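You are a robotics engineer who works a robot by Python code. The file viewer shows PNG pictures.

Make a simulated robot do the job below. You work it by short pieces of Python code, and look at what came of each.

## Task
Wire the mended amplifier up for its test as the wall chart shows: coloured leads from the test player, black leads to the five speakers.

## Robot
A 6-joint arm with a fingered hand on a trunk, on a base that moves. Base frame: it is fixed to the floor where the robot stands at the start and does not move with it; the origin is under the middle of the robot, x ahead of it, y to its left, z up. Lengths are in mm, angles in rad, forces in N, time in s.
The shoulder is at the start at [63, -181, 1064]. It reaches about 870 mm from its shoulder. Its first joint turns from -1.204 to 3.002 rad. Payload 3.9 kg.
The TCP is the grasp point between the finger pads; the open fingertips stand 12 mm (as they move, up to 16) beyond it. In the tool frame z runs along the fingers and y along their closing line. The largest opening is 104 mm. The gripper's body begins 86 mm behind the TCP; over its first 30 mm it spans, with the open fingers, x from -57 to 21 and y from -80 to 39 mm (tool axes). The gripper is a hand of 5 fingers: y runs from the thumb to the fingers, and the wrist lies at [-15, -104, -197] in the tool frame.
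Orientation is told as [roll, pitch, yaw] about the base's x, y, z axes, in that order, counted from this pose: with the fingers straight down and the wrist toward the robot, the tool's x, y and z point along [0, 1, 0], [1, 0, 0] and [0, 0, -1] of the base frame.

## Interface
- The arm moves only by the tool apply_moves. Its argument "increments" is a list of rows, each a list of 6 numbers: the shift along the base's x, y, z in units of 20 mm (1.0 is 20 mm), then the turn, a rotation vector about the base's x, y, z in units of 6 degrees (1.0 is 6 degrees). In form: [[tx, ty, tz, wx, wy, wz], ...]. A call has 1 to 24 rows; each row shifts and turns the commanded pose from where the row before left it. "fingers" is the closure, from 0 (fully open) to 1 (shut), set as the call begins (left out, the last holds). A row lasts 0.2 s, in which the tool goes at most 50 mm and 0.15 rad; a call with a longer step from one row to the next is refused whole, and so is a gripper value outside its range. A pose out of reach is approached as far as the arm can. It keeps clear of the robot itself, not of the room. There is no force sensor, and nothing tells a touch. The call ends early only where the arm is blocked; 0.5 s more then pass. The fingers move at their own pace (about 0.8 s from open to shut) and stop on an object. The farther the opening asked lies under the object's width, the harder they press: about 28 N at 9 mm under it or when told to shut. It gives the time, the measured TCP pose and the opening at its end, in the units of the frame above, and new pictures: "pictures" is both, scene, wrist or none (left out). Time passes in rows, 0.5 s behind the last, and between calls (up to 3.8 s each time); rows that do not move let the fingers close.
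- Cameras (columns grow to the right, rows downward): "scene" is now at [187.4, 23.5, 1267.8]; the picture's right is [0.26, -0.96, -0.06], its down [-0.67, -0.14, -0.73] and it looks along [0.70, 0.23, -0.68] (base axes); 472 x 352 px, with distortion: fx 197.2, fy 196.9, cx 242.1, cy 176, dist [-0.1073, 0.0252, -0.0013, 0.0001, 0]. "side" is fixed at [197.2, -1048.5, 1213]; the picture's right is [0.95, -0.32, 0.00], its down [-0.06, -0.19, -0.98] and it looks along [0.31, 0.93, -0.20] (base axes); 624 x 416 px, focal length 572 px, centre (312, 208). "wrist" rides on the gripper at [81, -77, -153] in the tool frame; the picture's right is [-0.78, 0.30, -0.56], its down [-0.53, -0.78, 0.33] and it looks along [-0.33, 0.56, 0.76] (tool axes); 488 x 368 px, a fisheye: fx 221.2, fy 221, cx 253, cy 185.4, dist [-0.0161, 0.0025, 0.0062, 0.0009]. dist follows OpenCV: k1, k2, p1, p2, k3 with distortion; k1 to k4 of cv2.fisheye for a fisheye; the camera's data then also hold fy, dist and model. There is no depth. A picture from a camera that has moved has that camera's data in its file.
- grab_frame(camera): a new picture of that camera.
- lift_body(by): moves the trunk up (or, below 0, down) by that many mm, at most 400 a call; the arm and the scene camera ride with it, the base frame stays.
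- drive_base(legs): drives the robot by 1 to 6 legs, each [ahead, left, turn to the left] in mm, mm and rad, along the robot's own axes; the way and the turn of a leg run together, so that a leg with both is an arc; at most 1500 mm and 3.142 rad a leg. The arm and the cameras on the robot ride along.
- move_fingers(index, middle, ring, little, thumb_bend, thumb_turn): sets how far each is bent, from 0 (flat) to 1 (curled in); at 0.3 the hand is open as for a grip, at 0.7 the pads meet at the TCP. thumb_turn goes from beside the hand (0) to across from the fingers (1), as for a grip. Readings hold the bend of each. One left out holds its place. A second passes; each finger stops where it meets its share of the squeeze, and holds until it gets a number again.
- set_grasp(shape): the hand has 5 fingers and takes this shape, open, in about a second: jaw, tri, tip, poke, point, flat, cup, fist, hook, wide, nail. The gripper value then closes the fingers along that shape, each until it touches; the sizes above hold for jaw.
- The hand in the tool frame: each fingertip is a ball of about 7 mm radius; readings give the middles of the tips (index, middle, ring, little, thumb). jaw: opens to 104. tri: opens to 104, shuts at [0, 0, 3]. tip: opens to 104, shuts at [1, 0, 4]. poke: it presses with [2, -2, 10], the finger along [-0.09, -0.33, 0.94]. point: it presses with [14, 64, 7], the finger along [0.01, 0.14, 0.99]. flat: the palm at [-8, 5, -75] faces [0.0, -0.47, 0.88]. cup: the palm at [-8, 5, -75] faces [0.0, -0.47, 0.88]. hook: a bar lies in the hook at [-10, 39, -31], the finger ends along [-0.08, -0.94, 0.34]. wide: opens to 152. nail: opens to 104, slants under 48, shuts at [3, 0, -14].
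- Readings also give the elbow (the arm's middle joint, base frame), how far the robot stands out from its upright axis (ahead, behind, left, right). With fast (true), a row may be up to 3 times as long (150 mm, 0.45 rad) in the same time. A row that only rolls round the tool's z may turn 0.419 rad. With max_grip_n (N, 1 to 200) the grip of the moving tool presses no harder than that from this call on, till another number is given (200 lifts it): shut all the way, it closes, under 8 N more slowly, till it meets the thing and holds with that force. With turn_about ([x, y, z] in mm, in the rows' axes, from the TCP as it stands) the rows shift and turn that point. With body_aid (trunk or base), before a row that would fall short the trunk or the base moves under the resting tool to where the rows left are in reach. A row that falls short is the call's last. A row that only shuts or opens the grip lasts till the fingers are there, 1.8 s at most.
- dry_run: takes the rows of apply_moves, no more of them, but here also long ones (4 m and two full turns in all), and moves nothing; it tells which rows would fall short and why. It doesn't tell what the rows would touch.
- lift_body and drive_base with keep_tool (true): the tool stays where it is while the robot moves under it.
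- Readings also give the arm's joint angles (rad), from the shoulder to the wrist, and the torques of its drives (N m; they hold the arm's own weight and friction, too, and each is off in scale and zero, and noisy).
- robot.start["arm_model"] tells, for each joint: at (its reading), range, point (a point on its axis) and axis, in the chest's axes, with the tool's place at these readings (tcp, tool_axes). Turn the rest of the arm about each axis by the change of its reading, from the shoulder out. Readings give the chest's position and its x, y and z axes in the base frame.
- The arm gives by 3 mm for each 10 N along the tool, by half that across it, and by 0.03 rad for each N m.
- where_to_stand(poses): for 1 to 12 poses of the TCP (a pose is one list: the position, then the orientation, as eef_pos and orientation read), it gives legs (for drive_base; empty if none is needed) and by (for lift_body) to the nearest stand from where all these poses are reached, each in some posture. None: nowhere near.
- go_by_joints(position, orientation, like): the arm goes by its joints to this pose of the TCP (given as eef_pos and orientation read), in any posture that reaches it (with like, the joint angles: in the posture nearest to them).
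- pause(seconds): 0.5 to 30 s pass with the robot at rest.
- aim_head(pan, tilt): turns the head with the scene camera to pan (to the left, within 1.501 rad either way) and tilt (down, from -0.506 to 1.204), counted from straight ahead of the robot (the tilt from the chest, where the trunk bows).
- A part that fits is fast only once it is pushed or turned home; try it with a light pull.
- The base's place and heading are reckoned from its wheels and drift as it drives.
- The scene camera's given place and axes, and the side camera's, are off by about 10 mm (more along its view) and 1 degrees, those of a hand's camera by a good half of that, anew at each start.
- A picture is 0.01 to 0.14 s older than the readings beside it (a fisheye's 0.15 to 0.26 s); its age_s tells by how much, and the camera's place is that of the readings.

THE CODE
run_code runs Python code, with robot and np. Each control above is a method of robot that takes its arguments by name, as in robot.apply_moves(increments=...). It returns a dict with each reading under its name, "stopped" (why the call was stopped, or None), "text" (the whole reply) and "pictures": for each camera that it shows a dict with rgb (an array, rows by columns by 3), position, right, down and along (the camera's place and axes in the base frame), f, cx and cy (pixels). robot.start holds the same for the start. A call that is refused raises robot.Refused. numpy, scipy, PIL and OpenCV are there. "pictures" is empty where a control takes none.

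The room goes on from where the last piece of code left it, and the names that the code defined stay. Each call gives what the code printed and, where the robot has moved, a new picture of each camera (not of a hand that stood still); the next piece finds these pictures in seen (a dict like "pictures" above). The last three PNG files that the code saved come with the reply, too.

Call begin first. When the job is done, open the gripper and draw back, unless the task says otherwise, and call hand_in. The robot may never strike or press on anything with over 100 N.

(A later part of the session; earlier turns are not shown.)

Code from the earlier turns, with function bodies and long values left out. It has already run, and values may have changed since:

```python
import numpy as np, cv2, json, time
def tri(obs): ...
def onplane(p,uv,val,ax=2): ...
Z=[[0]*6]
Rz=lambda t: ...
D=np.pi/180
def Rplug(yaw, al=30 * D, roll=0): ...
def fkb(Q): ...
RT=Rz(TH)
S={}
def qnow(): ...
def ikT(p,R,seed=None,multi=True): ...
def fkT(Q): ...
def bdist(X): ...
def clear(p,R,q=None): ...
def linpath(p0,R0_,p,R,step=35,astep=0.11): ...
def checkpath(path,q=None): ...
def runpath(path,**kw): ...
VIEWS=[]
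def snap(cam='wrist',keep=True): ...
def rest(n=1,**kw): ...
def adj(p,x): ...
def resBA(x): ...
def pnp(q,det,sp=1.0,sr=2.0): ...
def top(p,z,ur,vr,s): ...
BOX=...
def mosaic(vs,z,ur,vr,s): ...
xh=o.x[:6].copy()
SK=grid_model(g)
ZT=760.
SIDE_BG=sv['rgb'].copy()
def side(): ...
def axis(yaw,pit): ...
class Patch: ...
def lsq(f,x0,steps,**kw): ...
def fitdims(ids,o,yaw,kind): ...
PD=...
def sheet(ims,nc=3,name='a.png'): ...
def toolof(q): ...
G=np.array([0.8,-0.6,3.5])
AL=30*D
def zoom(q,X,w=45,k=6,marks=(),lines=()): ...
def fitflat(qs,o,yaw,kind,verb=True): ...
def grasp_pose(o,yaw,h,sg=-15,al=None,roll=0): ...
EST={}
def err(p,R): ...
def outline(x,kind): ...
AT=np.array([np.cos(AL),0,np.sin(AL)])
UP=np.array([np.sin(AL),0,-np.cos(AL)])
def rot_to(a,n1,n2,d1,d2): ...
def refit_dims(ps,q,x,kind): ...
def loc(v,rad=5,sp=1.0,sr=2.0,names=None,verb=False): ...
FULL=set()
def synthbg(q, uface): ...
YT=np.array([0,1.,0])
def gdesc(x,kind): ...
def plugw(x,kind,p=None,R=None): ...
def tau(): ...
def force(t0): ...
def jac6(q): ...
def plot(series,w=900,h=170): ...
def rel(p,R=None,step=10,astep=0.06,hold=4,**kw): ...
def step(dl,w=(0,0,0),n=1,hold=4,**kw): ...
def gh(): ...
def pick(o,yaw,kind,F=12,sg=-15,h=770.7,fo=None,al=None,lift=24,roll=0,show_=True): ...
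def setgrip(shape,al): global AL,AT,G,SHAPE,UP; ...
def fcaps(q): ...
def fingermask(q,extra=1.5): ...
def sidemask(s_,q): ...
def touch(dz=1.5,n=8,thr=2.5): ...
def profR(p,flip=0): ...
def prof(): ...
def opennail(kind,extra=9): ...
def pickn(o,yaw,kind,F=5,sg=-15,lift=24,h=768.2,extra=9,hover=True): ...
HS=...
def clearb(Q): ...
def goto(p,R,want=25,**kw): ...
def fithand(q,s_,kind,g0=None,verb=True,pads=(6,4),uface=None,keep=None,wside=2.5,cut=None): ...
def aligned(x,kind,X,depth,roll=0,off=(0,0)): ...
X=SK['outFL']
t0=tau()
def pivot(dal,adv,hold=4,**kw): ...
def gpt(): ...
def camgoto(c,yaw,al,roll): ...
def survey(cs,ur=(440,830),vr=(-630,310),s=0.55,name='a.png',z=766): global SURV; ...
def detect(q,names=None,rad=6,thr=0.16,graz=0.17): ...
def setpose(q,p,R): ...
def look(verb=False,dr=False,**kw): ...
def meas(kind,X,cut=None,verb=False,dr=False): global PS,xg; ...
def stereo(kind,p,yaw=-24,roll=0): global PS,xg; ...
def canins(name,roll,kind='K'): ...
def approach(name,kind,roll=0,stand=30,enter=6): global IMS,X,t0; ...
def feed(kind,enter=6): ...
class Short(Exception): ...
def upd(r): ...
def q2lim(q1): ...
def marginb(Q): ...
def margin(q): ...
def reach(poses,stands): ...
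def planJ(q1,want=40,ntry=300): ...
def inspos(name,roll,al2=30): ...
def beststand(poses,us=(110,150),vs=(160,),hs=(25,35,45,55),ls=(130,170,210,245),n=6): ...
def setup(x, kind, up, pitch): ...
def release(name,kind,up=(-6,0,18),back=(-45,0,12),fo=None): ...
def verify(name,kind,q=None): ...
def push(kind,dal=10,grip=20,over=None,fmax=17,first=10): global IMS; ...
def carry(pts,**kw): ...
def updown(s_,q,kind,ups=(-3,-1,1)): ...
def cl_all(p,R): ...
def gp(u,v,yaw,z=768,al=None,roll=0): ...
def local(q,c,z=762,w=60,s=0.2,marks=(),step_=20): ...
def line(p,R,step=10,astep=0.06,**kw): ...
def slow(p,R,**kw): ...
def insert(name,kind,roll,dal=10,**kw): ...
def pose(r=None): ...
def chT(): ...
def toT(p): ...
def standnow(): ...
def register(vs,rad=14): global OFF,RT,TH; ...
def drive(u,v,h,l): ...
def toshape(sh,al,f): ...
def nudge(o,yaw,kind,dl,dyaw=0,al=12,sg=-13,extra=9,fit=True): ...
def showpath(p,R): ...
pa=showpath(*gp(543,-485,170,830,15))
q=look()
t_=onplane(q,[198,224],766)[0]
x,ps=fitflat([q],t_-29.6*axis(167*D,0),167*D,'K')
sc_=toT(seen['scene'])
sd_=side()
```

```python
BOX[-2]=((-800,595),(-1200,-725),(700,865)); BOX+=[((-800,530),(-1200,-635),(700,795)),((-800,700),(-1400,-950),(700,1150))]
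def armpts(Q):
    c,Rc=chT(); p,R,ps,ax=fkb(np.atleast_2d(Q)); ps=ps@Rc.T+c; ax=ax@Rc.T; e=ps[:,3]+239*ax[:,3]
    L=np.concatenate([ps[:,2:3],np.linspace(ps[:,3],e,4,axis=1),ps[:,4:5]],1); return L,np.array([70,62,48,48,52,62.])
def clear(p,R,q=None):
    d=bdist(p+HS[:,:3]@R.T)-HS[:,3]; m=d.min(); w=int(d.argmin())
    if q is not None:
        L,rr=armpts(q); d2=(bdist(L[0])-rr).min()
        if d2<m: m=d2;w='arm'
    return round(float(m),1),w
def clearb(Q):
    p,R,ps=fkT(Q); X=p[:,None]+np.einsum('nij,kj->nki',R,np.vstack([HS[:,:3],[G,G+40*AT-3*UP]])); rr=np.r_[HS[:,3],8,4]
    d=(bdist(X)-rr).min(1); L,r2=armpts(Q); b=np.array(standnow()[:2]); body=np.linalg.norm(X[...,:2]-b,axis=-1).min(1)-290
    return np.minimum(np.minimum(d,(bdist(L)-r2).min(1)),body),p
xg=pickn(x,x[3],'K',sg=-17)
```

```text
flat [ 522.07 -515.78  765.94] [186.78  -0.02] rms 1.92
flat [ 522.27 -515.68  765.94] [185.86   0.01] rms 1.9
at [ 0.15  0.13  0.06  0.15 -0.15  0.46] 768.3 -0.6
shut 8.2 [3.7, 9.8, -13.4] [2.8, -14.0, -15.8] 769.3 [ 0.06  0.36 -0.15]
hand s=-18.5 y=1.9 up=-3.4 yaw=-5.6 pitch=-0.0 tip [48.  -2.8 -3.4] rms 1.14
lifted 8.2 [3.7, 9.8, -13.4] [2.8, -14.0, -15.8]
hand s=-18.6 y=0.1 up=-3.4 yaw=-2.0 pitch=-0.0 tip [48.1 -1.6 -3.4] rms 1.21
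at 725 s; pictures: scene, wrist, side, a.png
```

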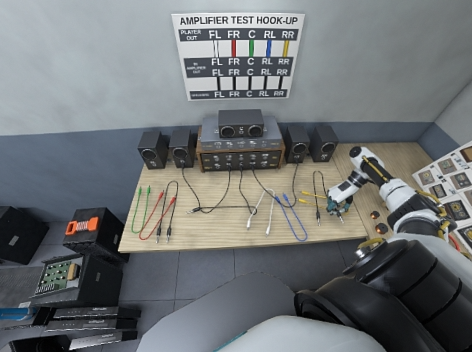

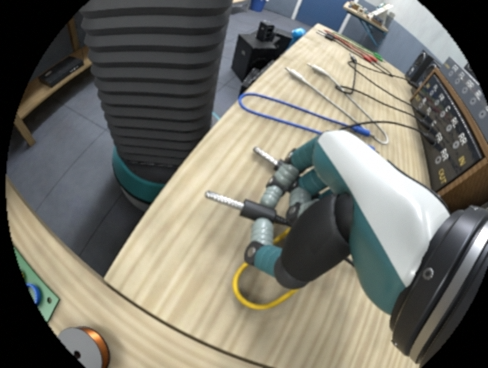

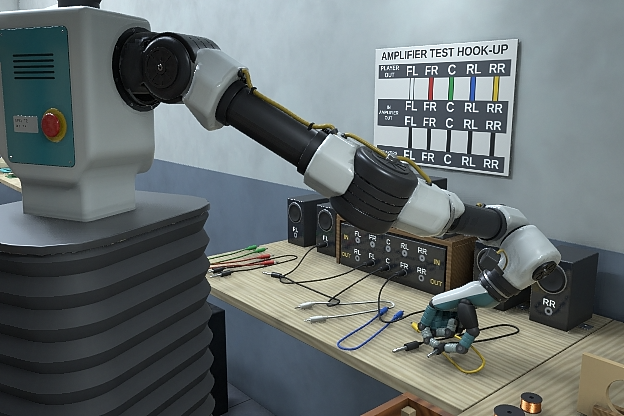

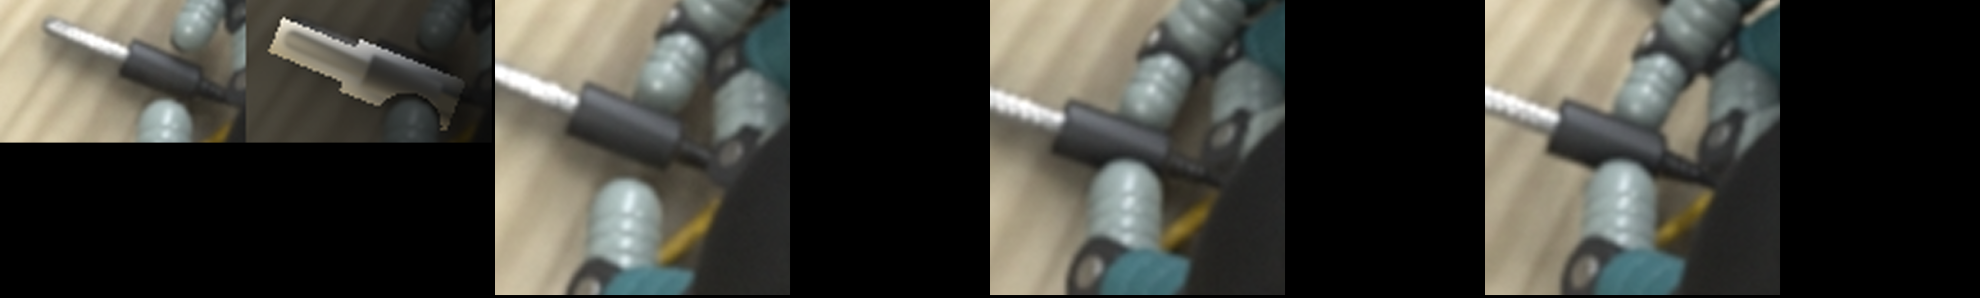

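```python
def colscore(rgb,col):
    I=rgb.astype(float); r,g,b=I[...,0],I[...,1],I[...,2]; s=r+g+b+10
    if col=='K': return np.clip(1-(s/3)/np.percentile(s/3,75)*1.0,0,0.6)/0.6*np.clip(1.5-np.abs(r-b)/s*12,0,1)
    if col=='blue': return np.clip((b-r)/s*4,0,1)
    if col=='red': return np.clip(((r-g)/s-0.08)*5,0,1)
    if col=='green': return np.clip(((g-r)/s)*6,0,1)
    if col=='yellow': return np.clip((((r+g)/2-b)/s-0.13)*8,0,1)
    if col=='white': return np.clip(1.3-(r-b)/s*18,0,1)*np.clip((s/3)/np.percentile(s/3,60)*4-2.6,0,1)
COL='K'
def coarse(q,o,yaw,kind,rng_=8,ry=18):
    d=PD[kind]; w=50; s=0.5; ur=(o[0]-w,o[0]+w); vr=(o[1]-w,o[1]+w)
    im,_=top(q,ZT+d['rb'],ur,vr,s); fm=top(dict(q,rgb=fingermask(q,0.5).astype(np.uint8)*255,cam='x'),ZT+d['rb'],ur,vr,s)[0]>100
    sc_=colscore(im,COL); sc_[fm]=np.nan; rb,lb=d['rb'],d['lb']
    g=lambda a,b:np.stack(np.meshgrid(a,b),-1).reshape(-1,2)
    pos=g(np.linspace(-lb+1.5,-1.5,10),np.linspace(-rb+1.2,rb-1.2,4)); neg=np.vstack([g(np.linspace(-lb+2,-2,8),[-rb-2,rb+2]),g([2.5,5],[-rb+1,rb-1]),g([-lb-3.5],[-rb,rb])])
    T=g(np.arange(-rng_,rng_+.1,1.),np.arange(-rng_,rng_+.1,1.)); best=(-9,)
    for y in yaw+np.arange(-ry,ry+.1,3)*D:
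        M=Rz(y)[:2,:2]
        def sm(pts):
            Y=T[:,None]+pts@M.T; v=sc_[np.clip(((w-Y[...,0])/s).round().astype(int),0,199),np.clip(((w-Y[...,1])/s).round().astype(int),0,199)]; return np.nansum(v,1)/(np.isfinite(v).sum(1)+2)
        c=sm(pos)-sm(neg); i=c.argmax()
        if c[i]>best[0]: best=(c[i],np.array(o[:2])+T[i],y)
    return best
def fitflat(qs,o,yaw,kind,verb=True,rng_=8):
    d=PD[kind]; c,o,yaw=coarse(qs[0],o,yaw,kind,rng_); x=np.r_[o[0],o[1],ZT+d['rb'],yaw,0]; mk=lambda x:(x[:3],axis(x[3],x[4]),d); x0=x.copy()
    for pad in (5,4):
        ps=[Patch(q,*mk(x),mask=fingermask(q),pad=pad,ss=2) for q in qs]
        x,r,sd=lsq(lambda x:np.r_[np.concatenate([p.res(*mk(x)) for p in ps]),np.repeat([(x[2]-ZT-d['rb'])*5,x[4]*150],100)],x,[.15,.15,.1,.004,.004],n=8)
    if verb: print('flat',x[:3].round(1),(x[3:]/D).round(1),'rms',r.std().round(2),'coarse %.2f'%c,(x-x0)[:2].round(1))
    return x,ps
for v in VIEWS[-5:-3]: fitflat([loc(v)],[522,-516],186*D,'K')
rest(1,fingers=1.0,max_grip_n=8); step([0,0,25],n=2,hold=0)
pa=showpath(*gp(700,-500,20,835))
```

```text
flat [ 521.1 -510.2  765.9] [187.5  -0. ] rms 1.28 coarse 0.50 [ 0.1 -1.2]
flat [ 521.3 -509.7  765.9] [188.3  -0. ] rms 1.27 coarse 0.36 [-0.7 -0.7]
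[ 547. -517.  813.] yaw -178 pitch 1 (52.0, 16)
[ 569. -525.  805.] yaw 171 pitch -0 (37.6, 11)
[ 594. -530.  802.] yaw 158 pitch -6 (27.9, 15)
[ 619. -529.  802.] yaw 144 pitch -14 (25.2, 15)
[ 642. -524.  805.] yaw 128 pitch -22 (30.3, 15)
[ 662. -516.  810.] yaw 110 pitch -28 (40.4, 15)
[ 679. -507.  815.] yaw 90 pitch -29 (52.9, 15)
[ 692. -499.  821.] yaw 70 pitch -26 (62.7, 16)
[ 699. -494.  826.] yaw 51 pitch -19 (63.9, 16)
[ 702. -494.  830.] yaw 36 pitch -10 (66.2, 16)
[ 700. -500.  835.] yaw 20 pitch -0 (70.0, 16)
[ 700. -500.  835.] yaw 20 pitch -0 (70.0, 16)
at 730 s; pictures: scene, wrist, side
```

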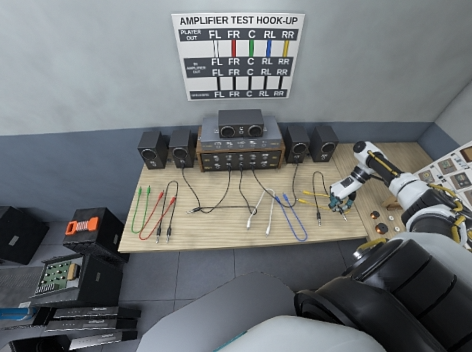

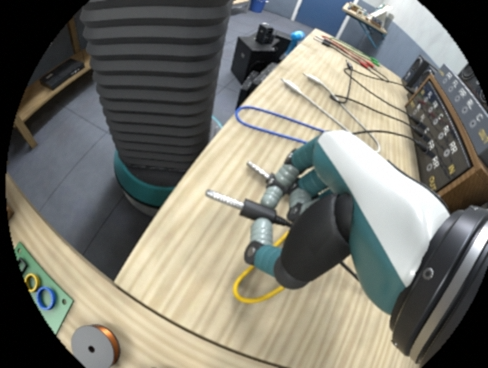

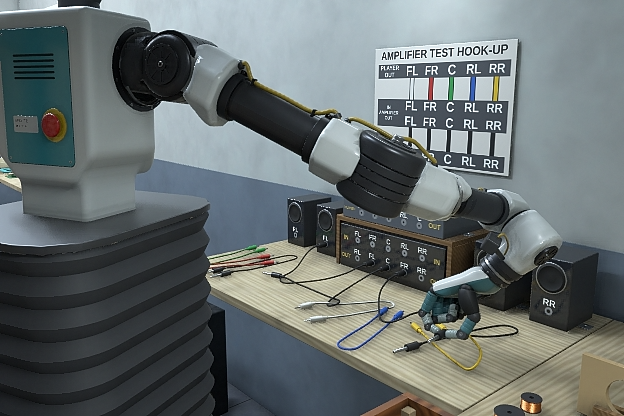

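```python
def slow(p,R,want=25,**kw):
    q1=ikT(p,R)
    if q1 is None: raise Short('no IK')
    pa=planJ(q1,want) or planJ(q1,want*0.7,600)
    if pa is None: raise Short('no path')
    p0,Rs=pose(); out=[]; pa[-1]=(p,R)
    for a,b in pa: out+=linpath(p0,Rs,a,b,16,0.08); p0,Rs=a,b
    r=runpath(out+out[-1:]*3,**kw); EST['p'],EST['R']=p,R
slow(*gp(700,-500,20,840),want=48)
q=look(); xg,_=fithand(q,None,'K',xg,keep=xg); print(S['opening'])
xg=setup(xg,'K',-2.5,0.5); ims=stereo('K',[725,-510,795],yaw=-30); sheet(ims,2,'b.png')
```

```text
hand s=-18.9 y=-0.4 up=-3.4 yaw=-1.6 pitch=-0.0 tip [48.4 -1.8 -3.4] rms 1.39
7.8
hand s=-19.0 y=-0.3 up=-2.5 yaw=-1.3 pitch=0.9 tip [48.6 -1.4 -1.7] rms 2.11
hand s=-19.0 y=-0.4 up=-2.3 yaw=-0.2 pitch=-1.2 tip [48.6 -0.6 -3.3] rms 1.6
at 750 s; pictures: scene, wrist, side, b.png
```

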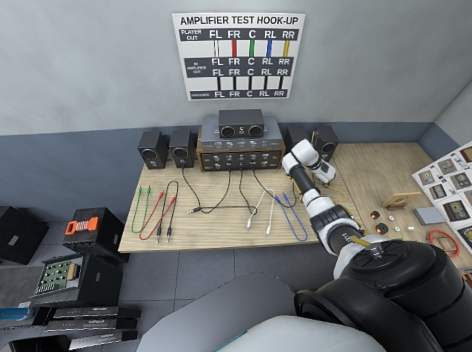

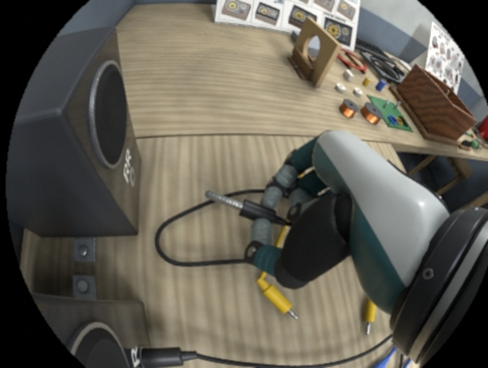

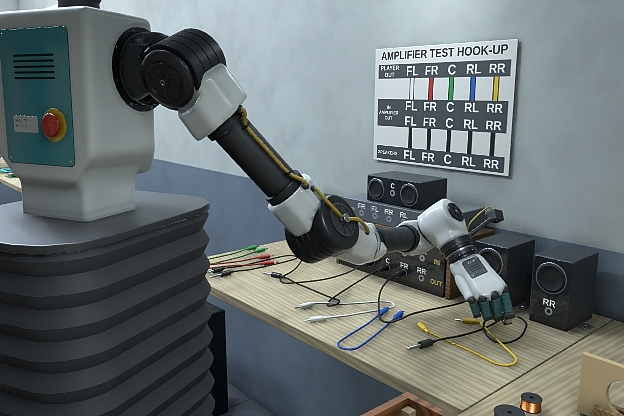

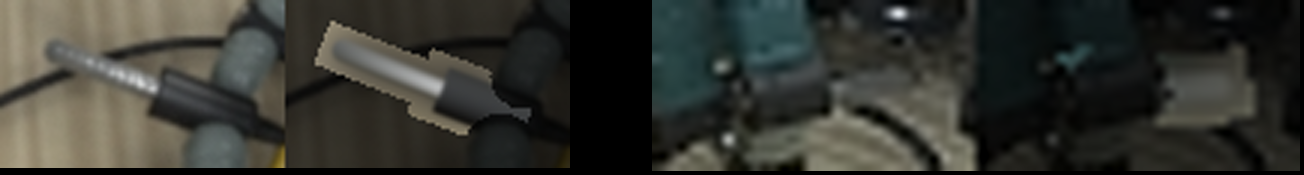

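```python
xg=setup(xg,'K',-2.4,0.2)
insert('sRR','K',15,dal=12)
```

```text
hand s=-19.4 y=-1.1 up=-2.4 yaw=0.0 pitch=0.2 tip [49.  -1.1 -2.2] rms 1.49
[-28.67  -1.23   0.39] [ 1.   -0.02 -0.  ] 1 True
[-24.25   0.62  -0.03] [1.   0.01 0.01] 1 True
[-9.98 -0.77  0.13] [ 1. -0.  0.] 1 [ 0.08 -0.62  0.03]
[-3.53  0.42  0.05] [ 1. -0.  0.] 0 [0. 0. 0.]
  feed cmd -1.5  read -2.6 [-0.11  0.04  0.25]
  feed cmd 0.5  read -1.8 [ 2.03 -0.15  0.62]
  feed cmd 2.5  read -1.5 [3.49 0.57 1.18]
  feed cmd 4.5  read -0.6 [6.15 1.22 1.55]
entered False (27.8, 11)
at 763 s; pictures: scene, wrist, side, a.png
```

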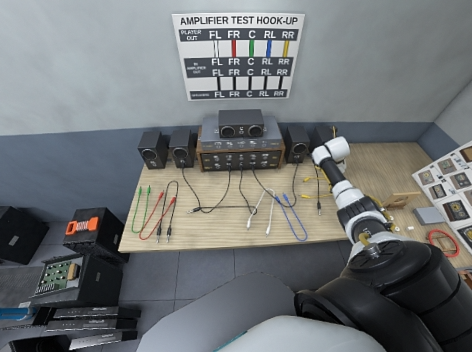

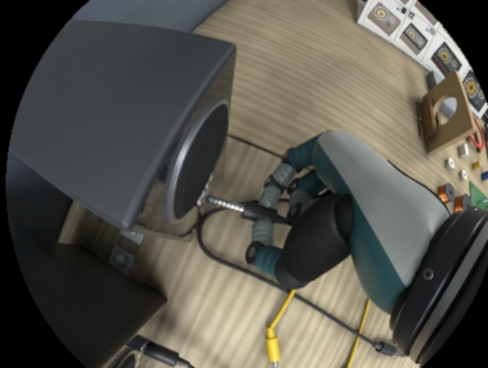

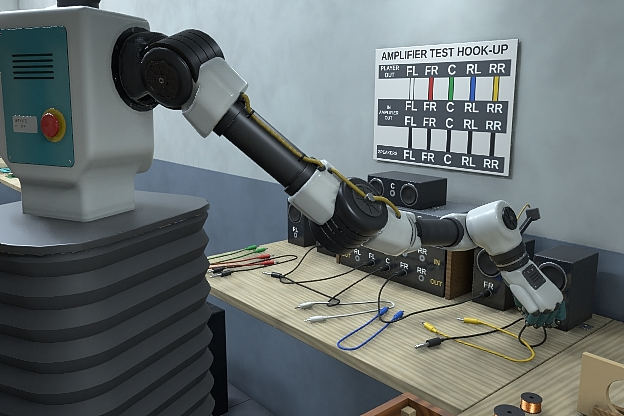

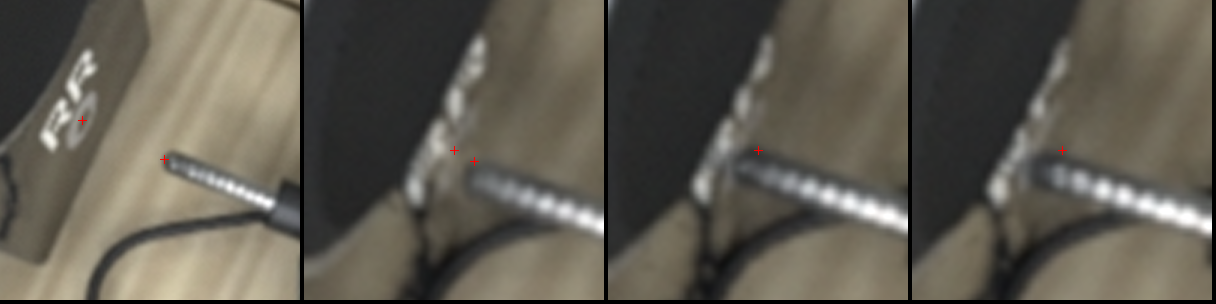

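```python
step([-28,0,0],n=3)
def fithand(q,s_,kind,g0=None,verb=True,pads=(6,4),uface=None,keep=None,wside=2.5,cut=None,multi=True):
    d=PD[kind]; up0=-8.4+d['rb']; x=np.r_[G+15*AT+up0*UP,0,0] if g0 is None else np.array(g0,float); p,R=toolof(q)
    mk=lambda x:(p+R@x[:3],R@rot_to(AT,YT,UP,x[3],x[4]),d)
    bg=None if uface is None else synthbg(q,uface); fm=fingermask(q,0.8)
    if multi:
        P_=Patch(q,*mk(x),mask=fm,pad=7,ss=2,smin=-d['lb']+1,bg=bg); s=-(G-x[:3])@AT; best=None
        for dy in (-2,-1,0,1,2):
            for da in np.array([-6,-4,-2,0,2,4,6])*D*(1 if kind=='K' else 1.3):
                x2=x+np.r_[YT*(dy+s*da),da,0]; c=np.sqrt(1+(P_.res(*mk(x2))/1.5)**2).sum()
                if best is None or c<best[0]: best=(c,x2)
        x=best[1]
    for pad in pads:
        ps=[Patch(q,*mk(x),mask=fm,pad=pad,ss=2,smin=-d['lb']+1,bg=bg)]
        if s_ is not None: ps.append(Patch(s_,*mk(x),mask=sidemask(s_,q),pad=max(2.2,pad*0.5),ss=5,smin=-10,w=wside,bg=SIDE_BG if uface else None))
        def f(x):
            a=rot_to(AT,YT,UP,x[3],x[4]); c=x[:3]+a*((G-x[:3])@a)-G
            pr=list(np.repeat([(c@UP-up0)*0.8,x[4]*6],50))
            if keep is not None: pr=list(np.repeat([(x[:3]-keep[:3])@UP*3,(x[4]-keep[4])*100],400))
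            return np.r_[np.concatenate([pp.res(*mk(x)) for pp in ps]),pr]
        x,r,sd=lsq(f,x,[.15,.15,.15,.005,.005],n=10)
    if verb: print('hand',gdesc(x,kind),'rms',r.std().round(2))
    return x,ps
def handpic(q,kind,k=7):
    p,R=toolof(q); d=PD[kind]; a=R@rot_to(AT,YT,UP,xg[3],xg[4]); o=p+R@xg[:3]; n=np.cross(a,o-q['position']); n/=np.linalg.norm(n)
    L=[(o+s*n*(d['rp']+1.),o+s*n*(d['rp']+1.)+a*d['lp']) for s in(1,-1)]+[(o+s*n*(d['rb']+1),o+s*n*(d['rb']+1)-a*d['lb']) for s in(1,-1)]
    return zoom(q,o+a*d['lp']*0.3,int(25+d['lp']*0.5),k,[o+a*d['lp']],L)
e,a_,q=meas('K',X,verb=True); print(e,a_,len(q['det'])); sheet([handpic(q,'K'),PS[0].pic(5)],2)
```

```text
hand s=-19.8 y=-1.7 up=-2.5 yaw=2.5 pitch=0.2 tip [49.4  0.4 -2.3] rms 1.85
[-24.74  -0.74  -2.02] [ 1.   -0.04 -0.01] 0
at 765 s; pictures: scene, wrist, side, a.png
```

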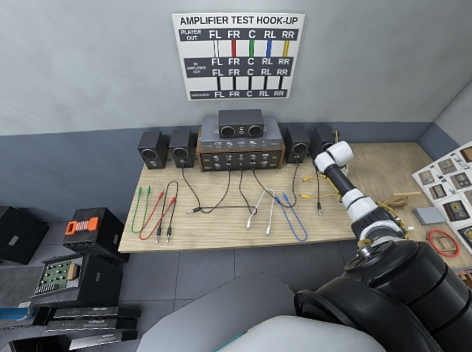

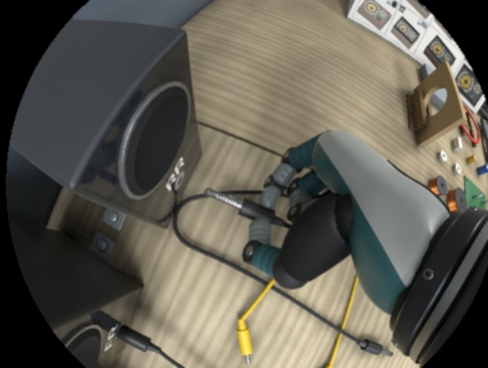

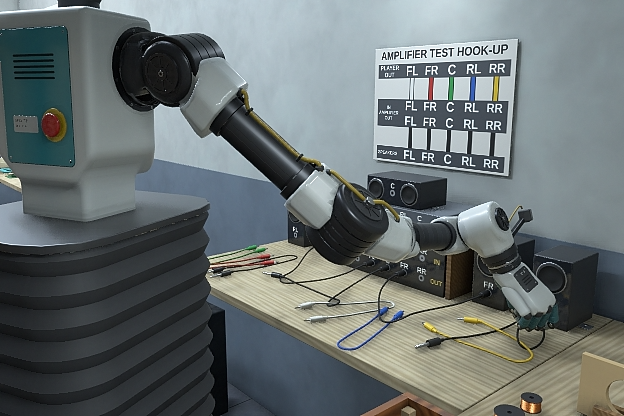

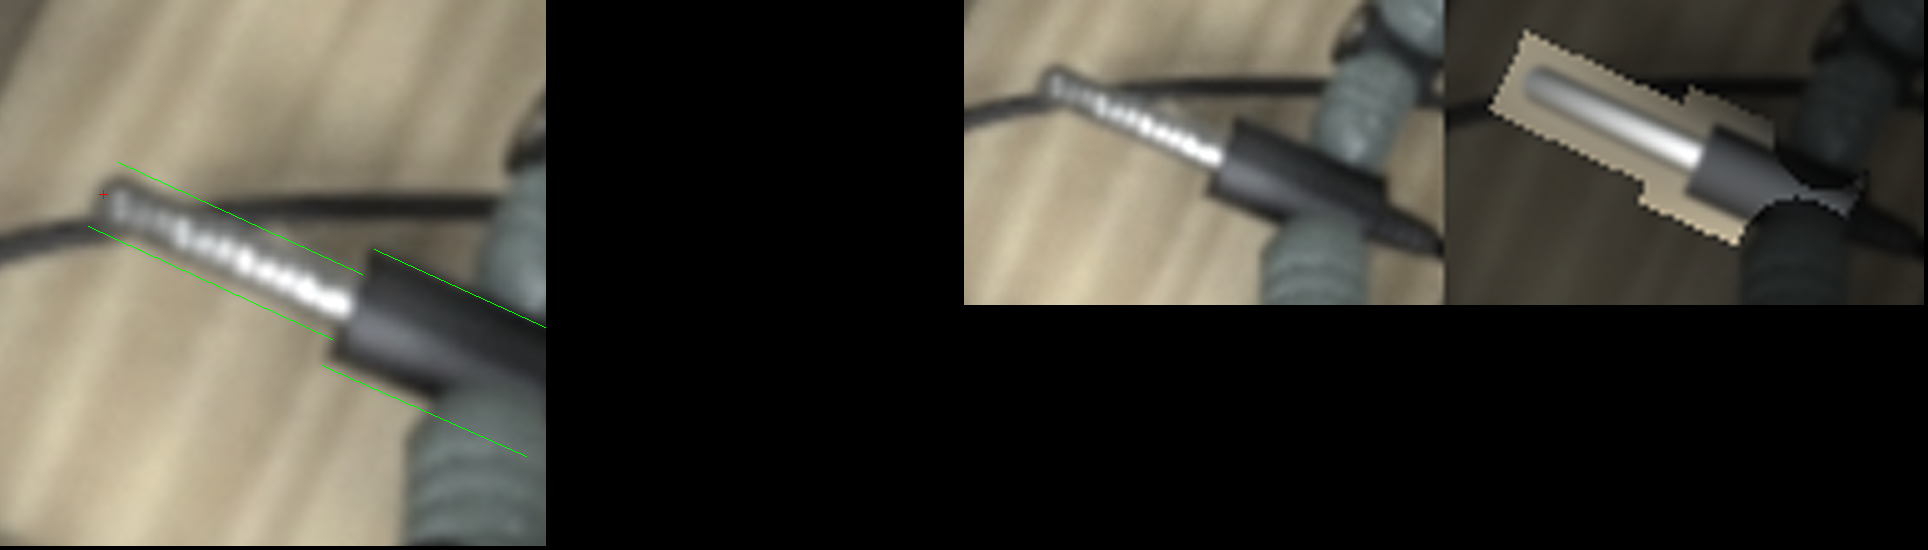

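```python
ims=stereo('K',[700,-500,795],yaw=-35,roll=-8); q=EST['q']; print(len(q['det']),q['dx'],[d[0] for d in q['det']]); sheet(ims+[handpic(q,'K',4),zoom(q,SK['sRR'],20,8,[SK['sRR']])],2)
```

```text
hand s=-19.6 y=-0.1 up=-1.5 yaw=0.5 pitch=0.3 tip [49.2  0.4 -1.3] rms 2.09
hand s=-19.6 y=-0.1 up=-1.5 yaw=0.5 pitch=0.3 tip [49.2  0.4 -1.3] rms 1.45
1 [-0.95 -0.16 -0.78  0.11 -0.84  0.07] ['sRR']
at 768 s; pictures: scene, wrist, side, a.png
```

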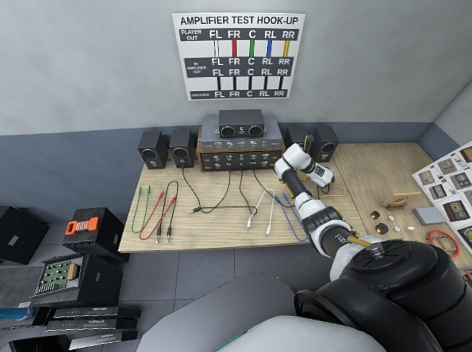

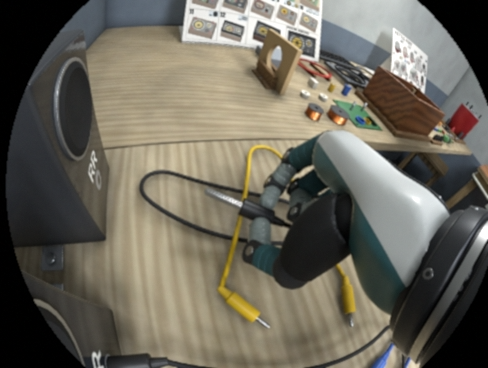

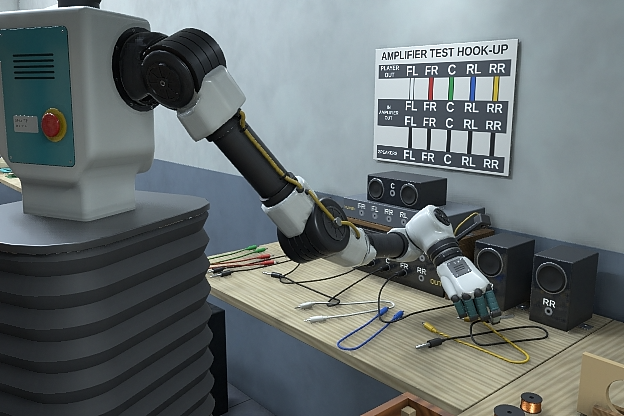

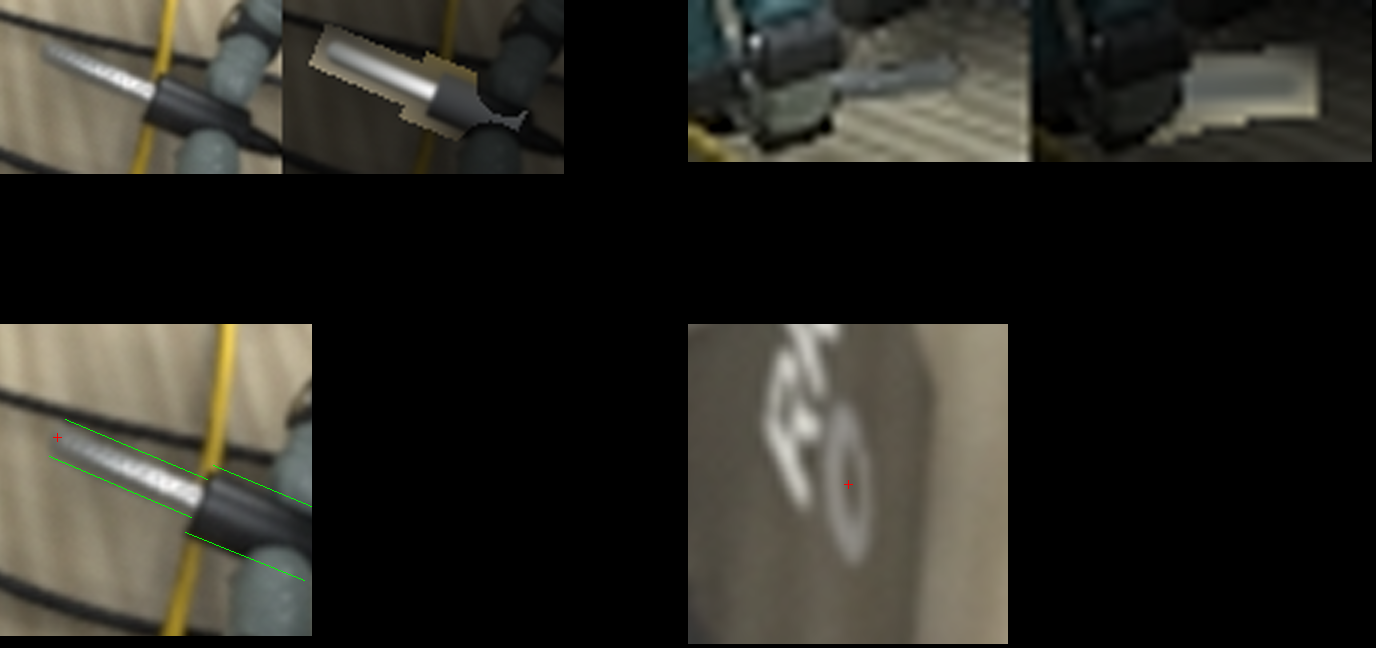

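```python
def approach(name,kind,roll=0,stand=30,enter=6,go=True):
    global X,t0,IMS
    X=SK[name]; p,R=aligned(xg,kind,X,-stand,roll*D)
    if goto(p,R,want=15) is None: return False
    rest(4); e,a_,q=meas(kind,X,verb=True); print(e,a_,len(q['det']),name in [d[0] for d in q['det']])
    if S['opening']<2 or np.abs(e-[-stand,0,0]).max()>8: print('lost?'); return False
    p,R=aligned(xg,kind,X,-stand+6,roll*D); rel(p,R); e,a_,q=meas(kind,X); print(e,a_,len(q['det']),name in [d[0] for d in q['det']])
    mark=lambda q,e,w,k:zoom(q,X+e/2,w,k,[X+e,X])
    IMS=[mark(q,e,30,5)]
    for dep in (-11,-4):
        step([dep-e[0],-e[1],-e[2]],n=2); e,a_,q=meas(kind,X,dr=True); print(e,a_,len(q['det']),q['dx'][:3]); IMS.append(mark(q,e,21,7))
    if np.hypot(e[1],e[2])>0.5: step([0,-e[1],-e[2]])
    t0=tau()
    if not go: sheet(IMS+[handpic(q,kind,4)],4); return None
    return feed(kind,enter)
approach('sRR','K',15,stand=42,go=False)
```

```text
hand s=-19.7 y=-2.1 up=-1.5 yaw=4.3 pitch=0.4 tip [49.3  1.6 -1.2] rms 1.11
[-44.06  -2.09   1.27] [ 1.   -0.06 -0.02] 1 True
[-35.84   1.72  -0.06] [1.   0.04 0.02] 1 True
[-11.13   0.22   0.04] [1.   0.05 0.02] 0 [0. 0. 0.]
[-3.92 -0.11 -0.03] [1.   0.04 0.02] 0 [0. 0. 0.]
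at 775 s; pictures: scene, wrist, side, a.png
```

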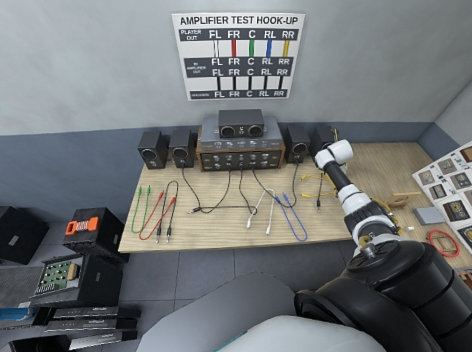

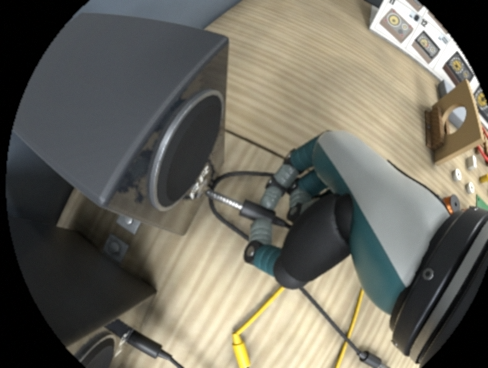

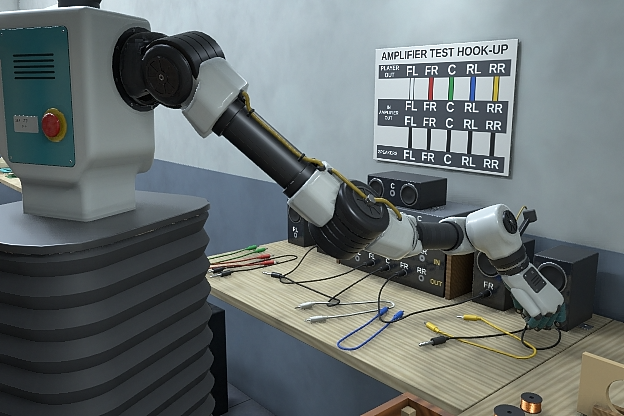

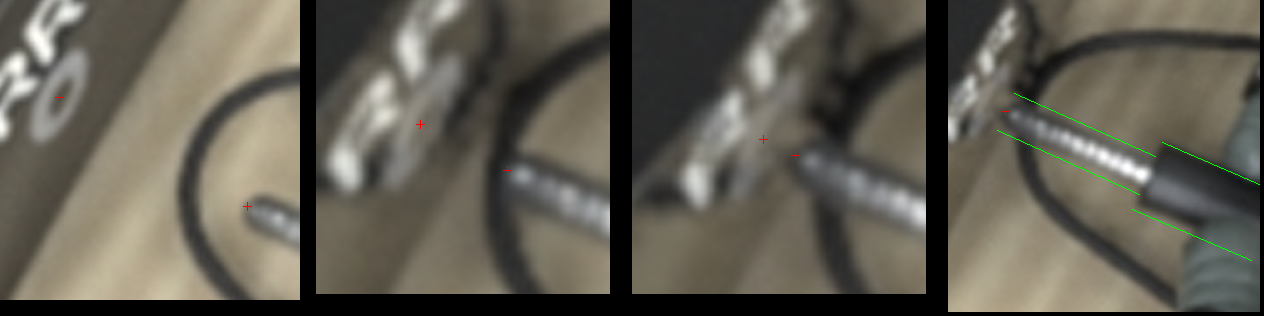

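```python
def finish(name,kind,dal,enter=6):
    ok=feed(kind,enter); print('entered',ok,clear(EST['p'],EST['R']))
    if not ok: return False
    F=push(kind,dal=dal)
    if F[0]>14 and S['opening']>2: release(name,kind); return True
IMS=[]; finish('sRR','K',12)
```

```text
feed cmd -1.9  read -2.9 [-0.01  0.23  0.2 ]
  feed cmd 0.1  read -0.7 [ 0.16  0.25 -0.03]
  feed cmd 2.1  read 1.0 [0.52 0.85 0.55]
  feed cmd 4.1  read 3.9 [-0.    1.34  0.35]
  feed cmd 6.1  read 5.6 [-0.18  1.45  0.9 ]
entered True (25.3, 11)
8/8.0:0.2N 11/8.2:3.2N 14/10.0:7.5N 17/10.9:11.6N 20/13.4:13.7N 23/15.5:16.2N 26/16.2:20.2N [20.2 -3.7 -3.1] 6.9
pull [-1.8  0.8 -1.9]
sRR gap by rear edge 8.00 rings 0
at 797 s; pictures: scene, wrist, side, a.png, c.png, b.png
```

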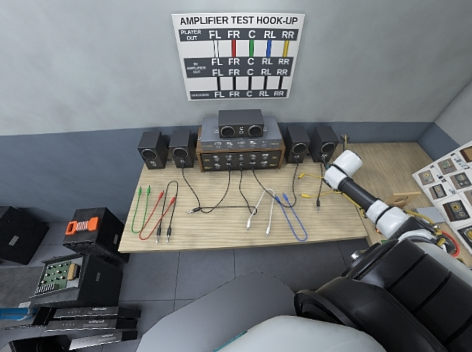

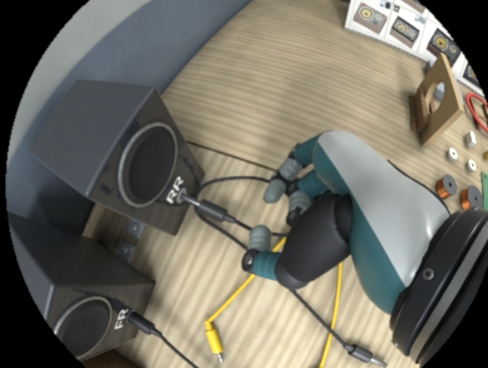

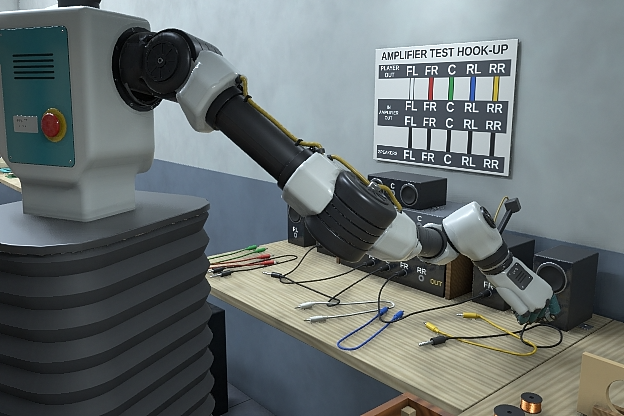

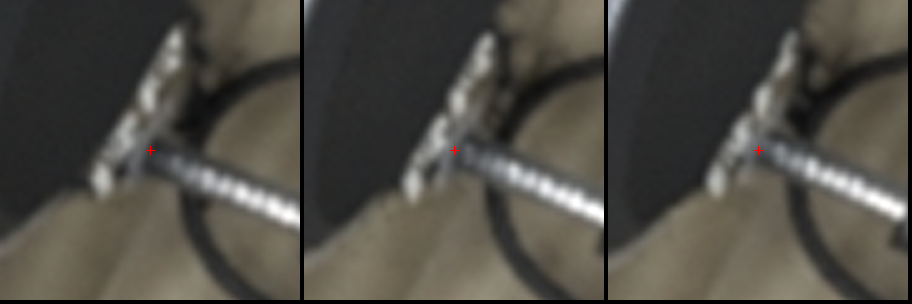

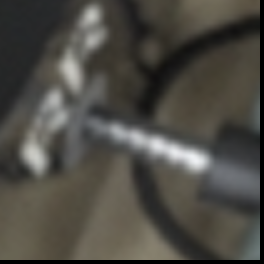

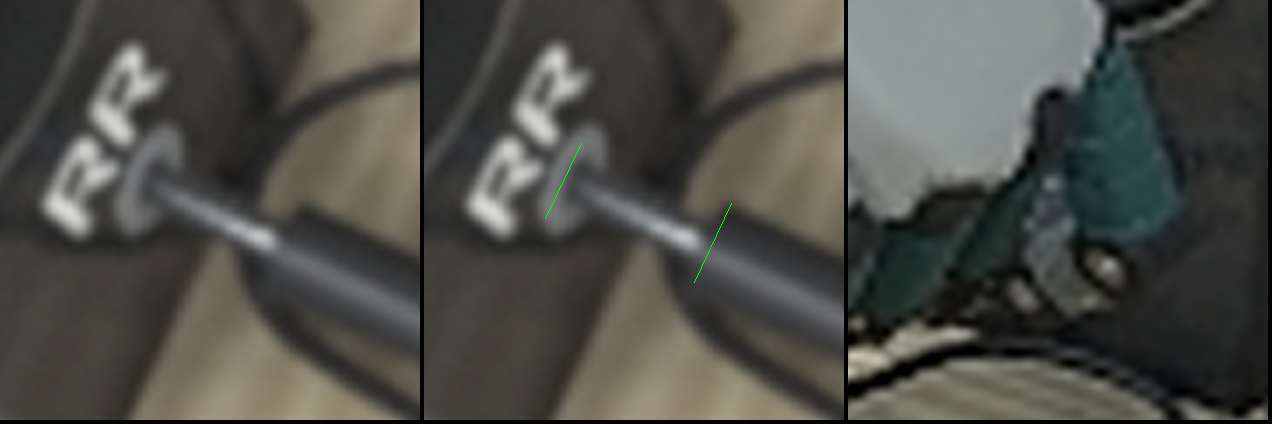

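```python
FULL.discard('sRR'); q1_=look(True); goto(*gp(735,-490,20,850,20)); rest(4); q2_=look(True); s_=side()
def fitstuck(qs,X,kind,gap0,s_=None):
    d=PD[kind]
    def mk(x): a=axis(x[1],x[2]); return X+[0,x[3],x[4]]-a*x[0],a,dict(d,lp=x[0])
    x=np.array([gap0,0,0,0,0.])
    for pad in (6,4):
        ps=[Patch(q,*mk(x),mask=fingermask(q) if q['cam']=='wrist' else None,pad=pad if q['cam']=='wrist' else 2.5,ss=2 if q['cam']=='wrist' else 4,w=1 if q['cam']=='wrist' else 2) for q in qs]
        x,r,sd=lsq(lambda x:np.r_[np.concatenate([p.res(*mk(x)) for p in ps]),np.repeat(x[3:]*1.5,100)],x,[.15,.005,.005,.1,.1])
    print('gap %.1f yaw %.1f pitch %.1f'%(x[0],x[1]/D,x[2]/D),x[3:],r.std()); return x,ps
xs,ps=fitstuck([q1_,q2_,s_],SK['sRR'],'K',22); sheet([p.pic(4 if i<2 else 8) for i,p in enumerate(ps)],3)
```

```text
loc 375 0 [0. 0. 0. 0. 0. 0.] 0
loc 376 0 [0. 0. 0. 0. 0. 0.] 0
gap 26.6 yaw -2.9 pitch -5.7 [0.05 0.09] 1.800036365293554
at 800 s; pictures: scene, wrist, side, a.png
```

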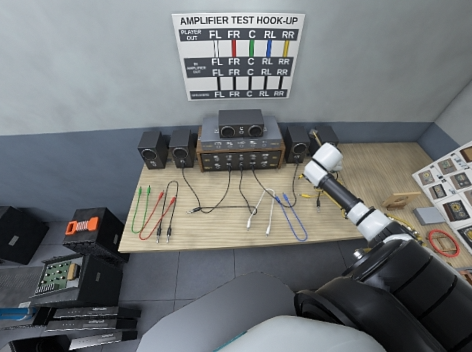

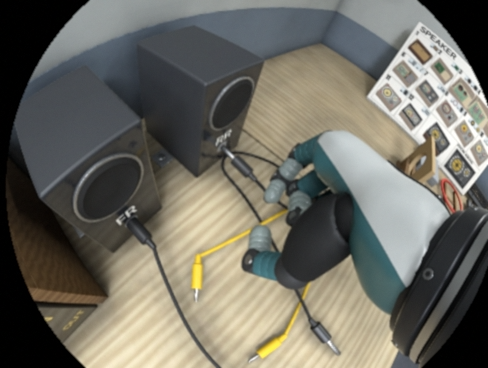

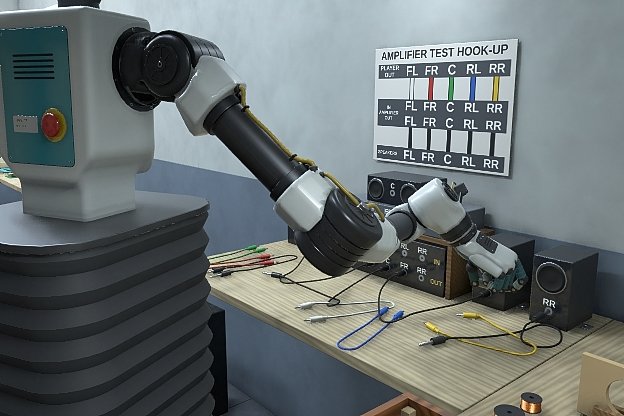

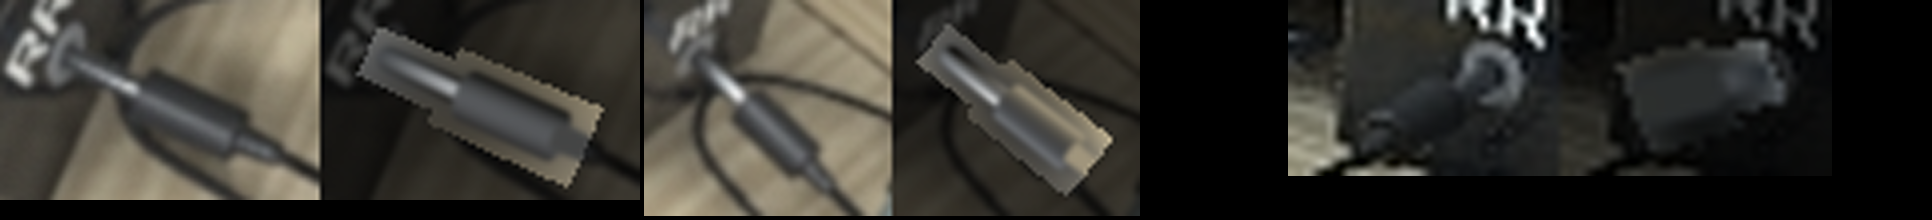

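```python
def fitstuck(qs,X,kind,x0):
    d=PD[kind]
    def mk(x): a=axis(x[1],x[2]); return X+[0,x[3],x[4]]-a*x[0],a,dict(d,lp=x[0])
    x=np.array(x0,float)
    for pad in (5,4):
        ps=[Patch(q,*mk(x),mask=fingermask(q) if q['cam']=='wrist' else None,pad=pad if q['cam']=='wrist' else 2.5,ss=2 if q['cam']=='wrist' else 4,w=1 if q['cam']=='wrist' else 1.5) for q in qs]
        x,r,sd=lsq(lambda x:np.r_[np.concatenate([p.res(*mk(x)) for p in ps]),np.repeat(x[3:]*.5,100)],x,[.15,.005,.005,.1,.1],n=8)
    print('gap %.1f yaw %.1f pitch %.1f'%(x[0],x[1]/D,x[2]/D),x[3:],r.std()); return x,ps,r.std()
rs=[fitstuck([q1_,q2_,s_],SK['sRR'],'K',[23,y*D,p*D,0,0]) for y,p in ((0,6),(3,12),(5,18))]
xs,ps,_=min(rs,key=lambda r:r[2]); sheet([p.pic(4 if i<2 else 8) for i,p in enumerate(ps)],3)
```

```text
gap 22.7 yaw -1.9 pitch 7.1 [-0.43 -1.45] 1.803654631425093
gap 22.6 yaw 2.1 pitch 14.4 [0.66 0.58] 2.026316972706122
gap 20.6 yaw 2.4 pitch 14.2 [-1.94 -3.08] 2.022439951194557
at 800 s; pictures: a.png
```

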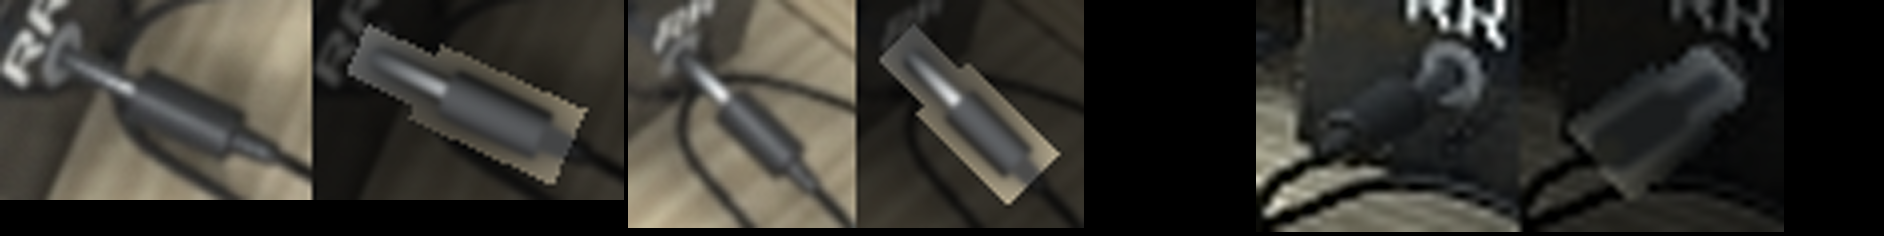

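```python
setgrip('nail',31); X=SK['sRR']; a=axis(xs[1],xs[2]); c=X+[0,xs[3],xs[4]]-a*(xs[0]+16)
R=Rplug(0,AL); p=c+[0,0,0.5]-R@G; goto(p+[0,0,28],R); opennail('K',11); q=look(True); rel(p+[0,0,12],R); q=look(); im0=zoom(q,gpt(),45,4,[c]); rel(p,R,step=5); q=look(dr=True); t0=tau(); im1=zoom(q,gpt(),45,4,[c])
rest(8,fingers=1.0,max_grip_n=6); print(S['opening'],S['fingertips'][0],S['fingertips'][4],force(t0))
step([0,X[1]-c[1],X[2]-c[2]],n=2); q=look(dr=True); xg=np.r_[G+16*AT-0.5*UP,0,0]; xg,PS=fithand(q,None,'K',xg,keep=xg,uface=X[0]); print(plugw(xg,'K')[0]-X,plugw(xg,'K')[1],force(t0))
sheet([im0,im1,handpic(q,'K',5)],3)
```

```text
loc 377 0 [0. 0. 0. 0. 0. 0.] 0
9.1 [4.6, 10.8, -14.3] [2.1, -13.9, -14.8] [ 0.61 -0.4  -0.02]
hand s=-14.8 y=0.3 up=-0.5 yaw=-3.7 pitch=0.0 tip [44.3 -2.5 -0.5] rms 1.79
[ 5.97  2.52 -0.  ] [1.   0.06 0.  ] [ 1.2  -1.74 -0.29]
at 811 s; pictures: scene, wrist, side, a.png
```

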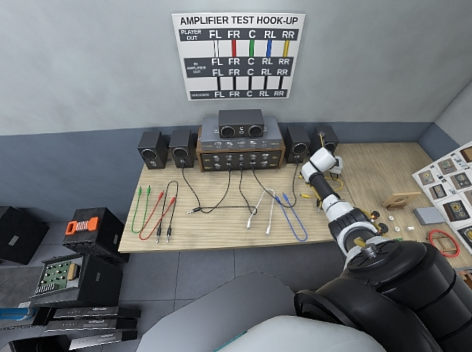

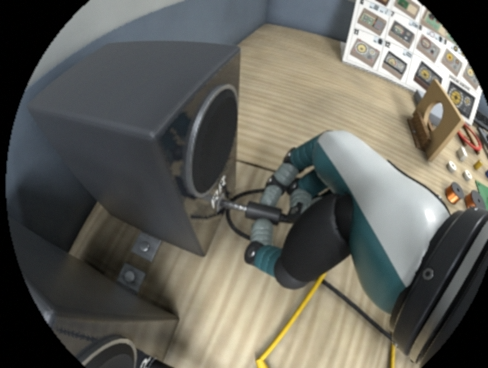

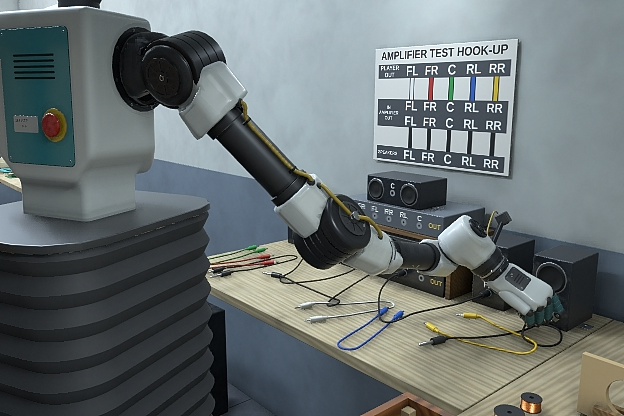

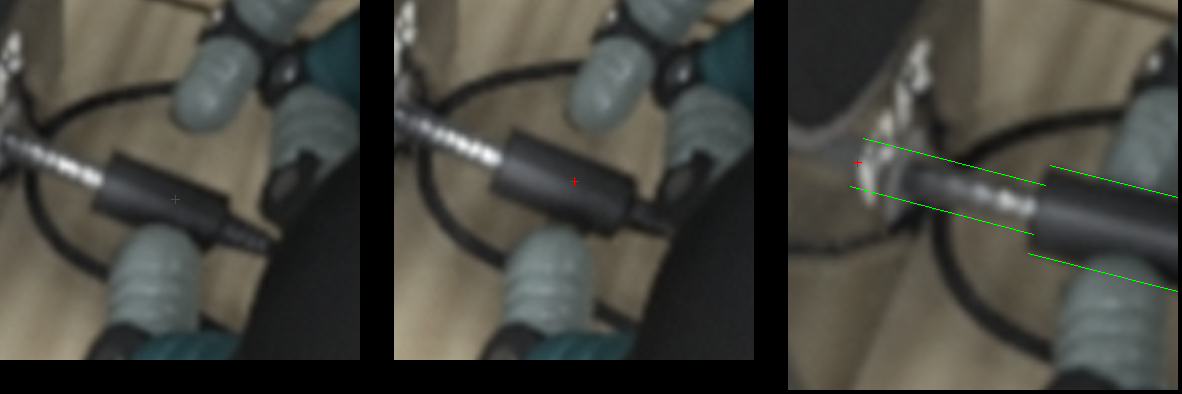

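```python
def wig(adv,r=1.3):
    pts=[np.array([adv*(k+1)/5,r*np.cos(k*np.pi/2),r*np.sin(k*np.pi/2)]) for k in range(4)]+[np.array([adv,0,0])]; rows=[];l=np.zeros(3)
    for p_ in pts: rows.append(list(np.r_[RT@(p_-l)/20,0,0,0])); l=p_
    upd(robot.apply_moves(increments=rows+Z*3)); EST['p']=EST['p']+l
step([0,1,0],hold=2,fingers=1.0,max_grip_n=12); t0=tau(); u0=pose()[0][0]; dep=6.5; ims=[]
for k in range(13):
    wig(3); dep+=3; F=force(t0); print(dep,round(6.5+pose()[0][0]-u0,1),F.round(1),S['opening'])
    if k==2: rest(1,fingers=1.0,max_grip_n=20)
    if k%2==0 or F[0]>17: ims.append(zoom(adj(snap(),xh),X+[-12,0,0],30,4))
    if F[0]>17 or (dep<17 and F[0]>9): break
sheet(ims,7)
```

```text
9.5 9.2 [1.9 0.1 0.7] 7.6
12.5 10.3 [4.6 0.1 1.7] 7.6
15.5 12.4 [6.6 0.7 2.5] 7.5
18.5 13.6 [ 9.5 -0.2  2.9] 7.6
21.5 17.7 [8.2 0.3 3.8] 7.7
24.5 19.2 [ 9.8 -2.2  2.7] 7.8
27.5 21.3 [12.8 -2.1  4. ] 8.0
30.5 23.4 [14.1 -2.2  4. ] 7.9
33.5 25.0 [16.  -4.   3.7] 8.3
36.5 33.8 [ 7.3 -1.8  3.9] 8.0
39.5 34.4 [10.2 -2.   3.8] 7.9
42.5 37.1 [13.3 -3.5  3.3] 8.1
45.5 36.9 [17.4 -4.4  4.4] 8.5
at 835 s; pictures: scene, wrist, side, a.png
```

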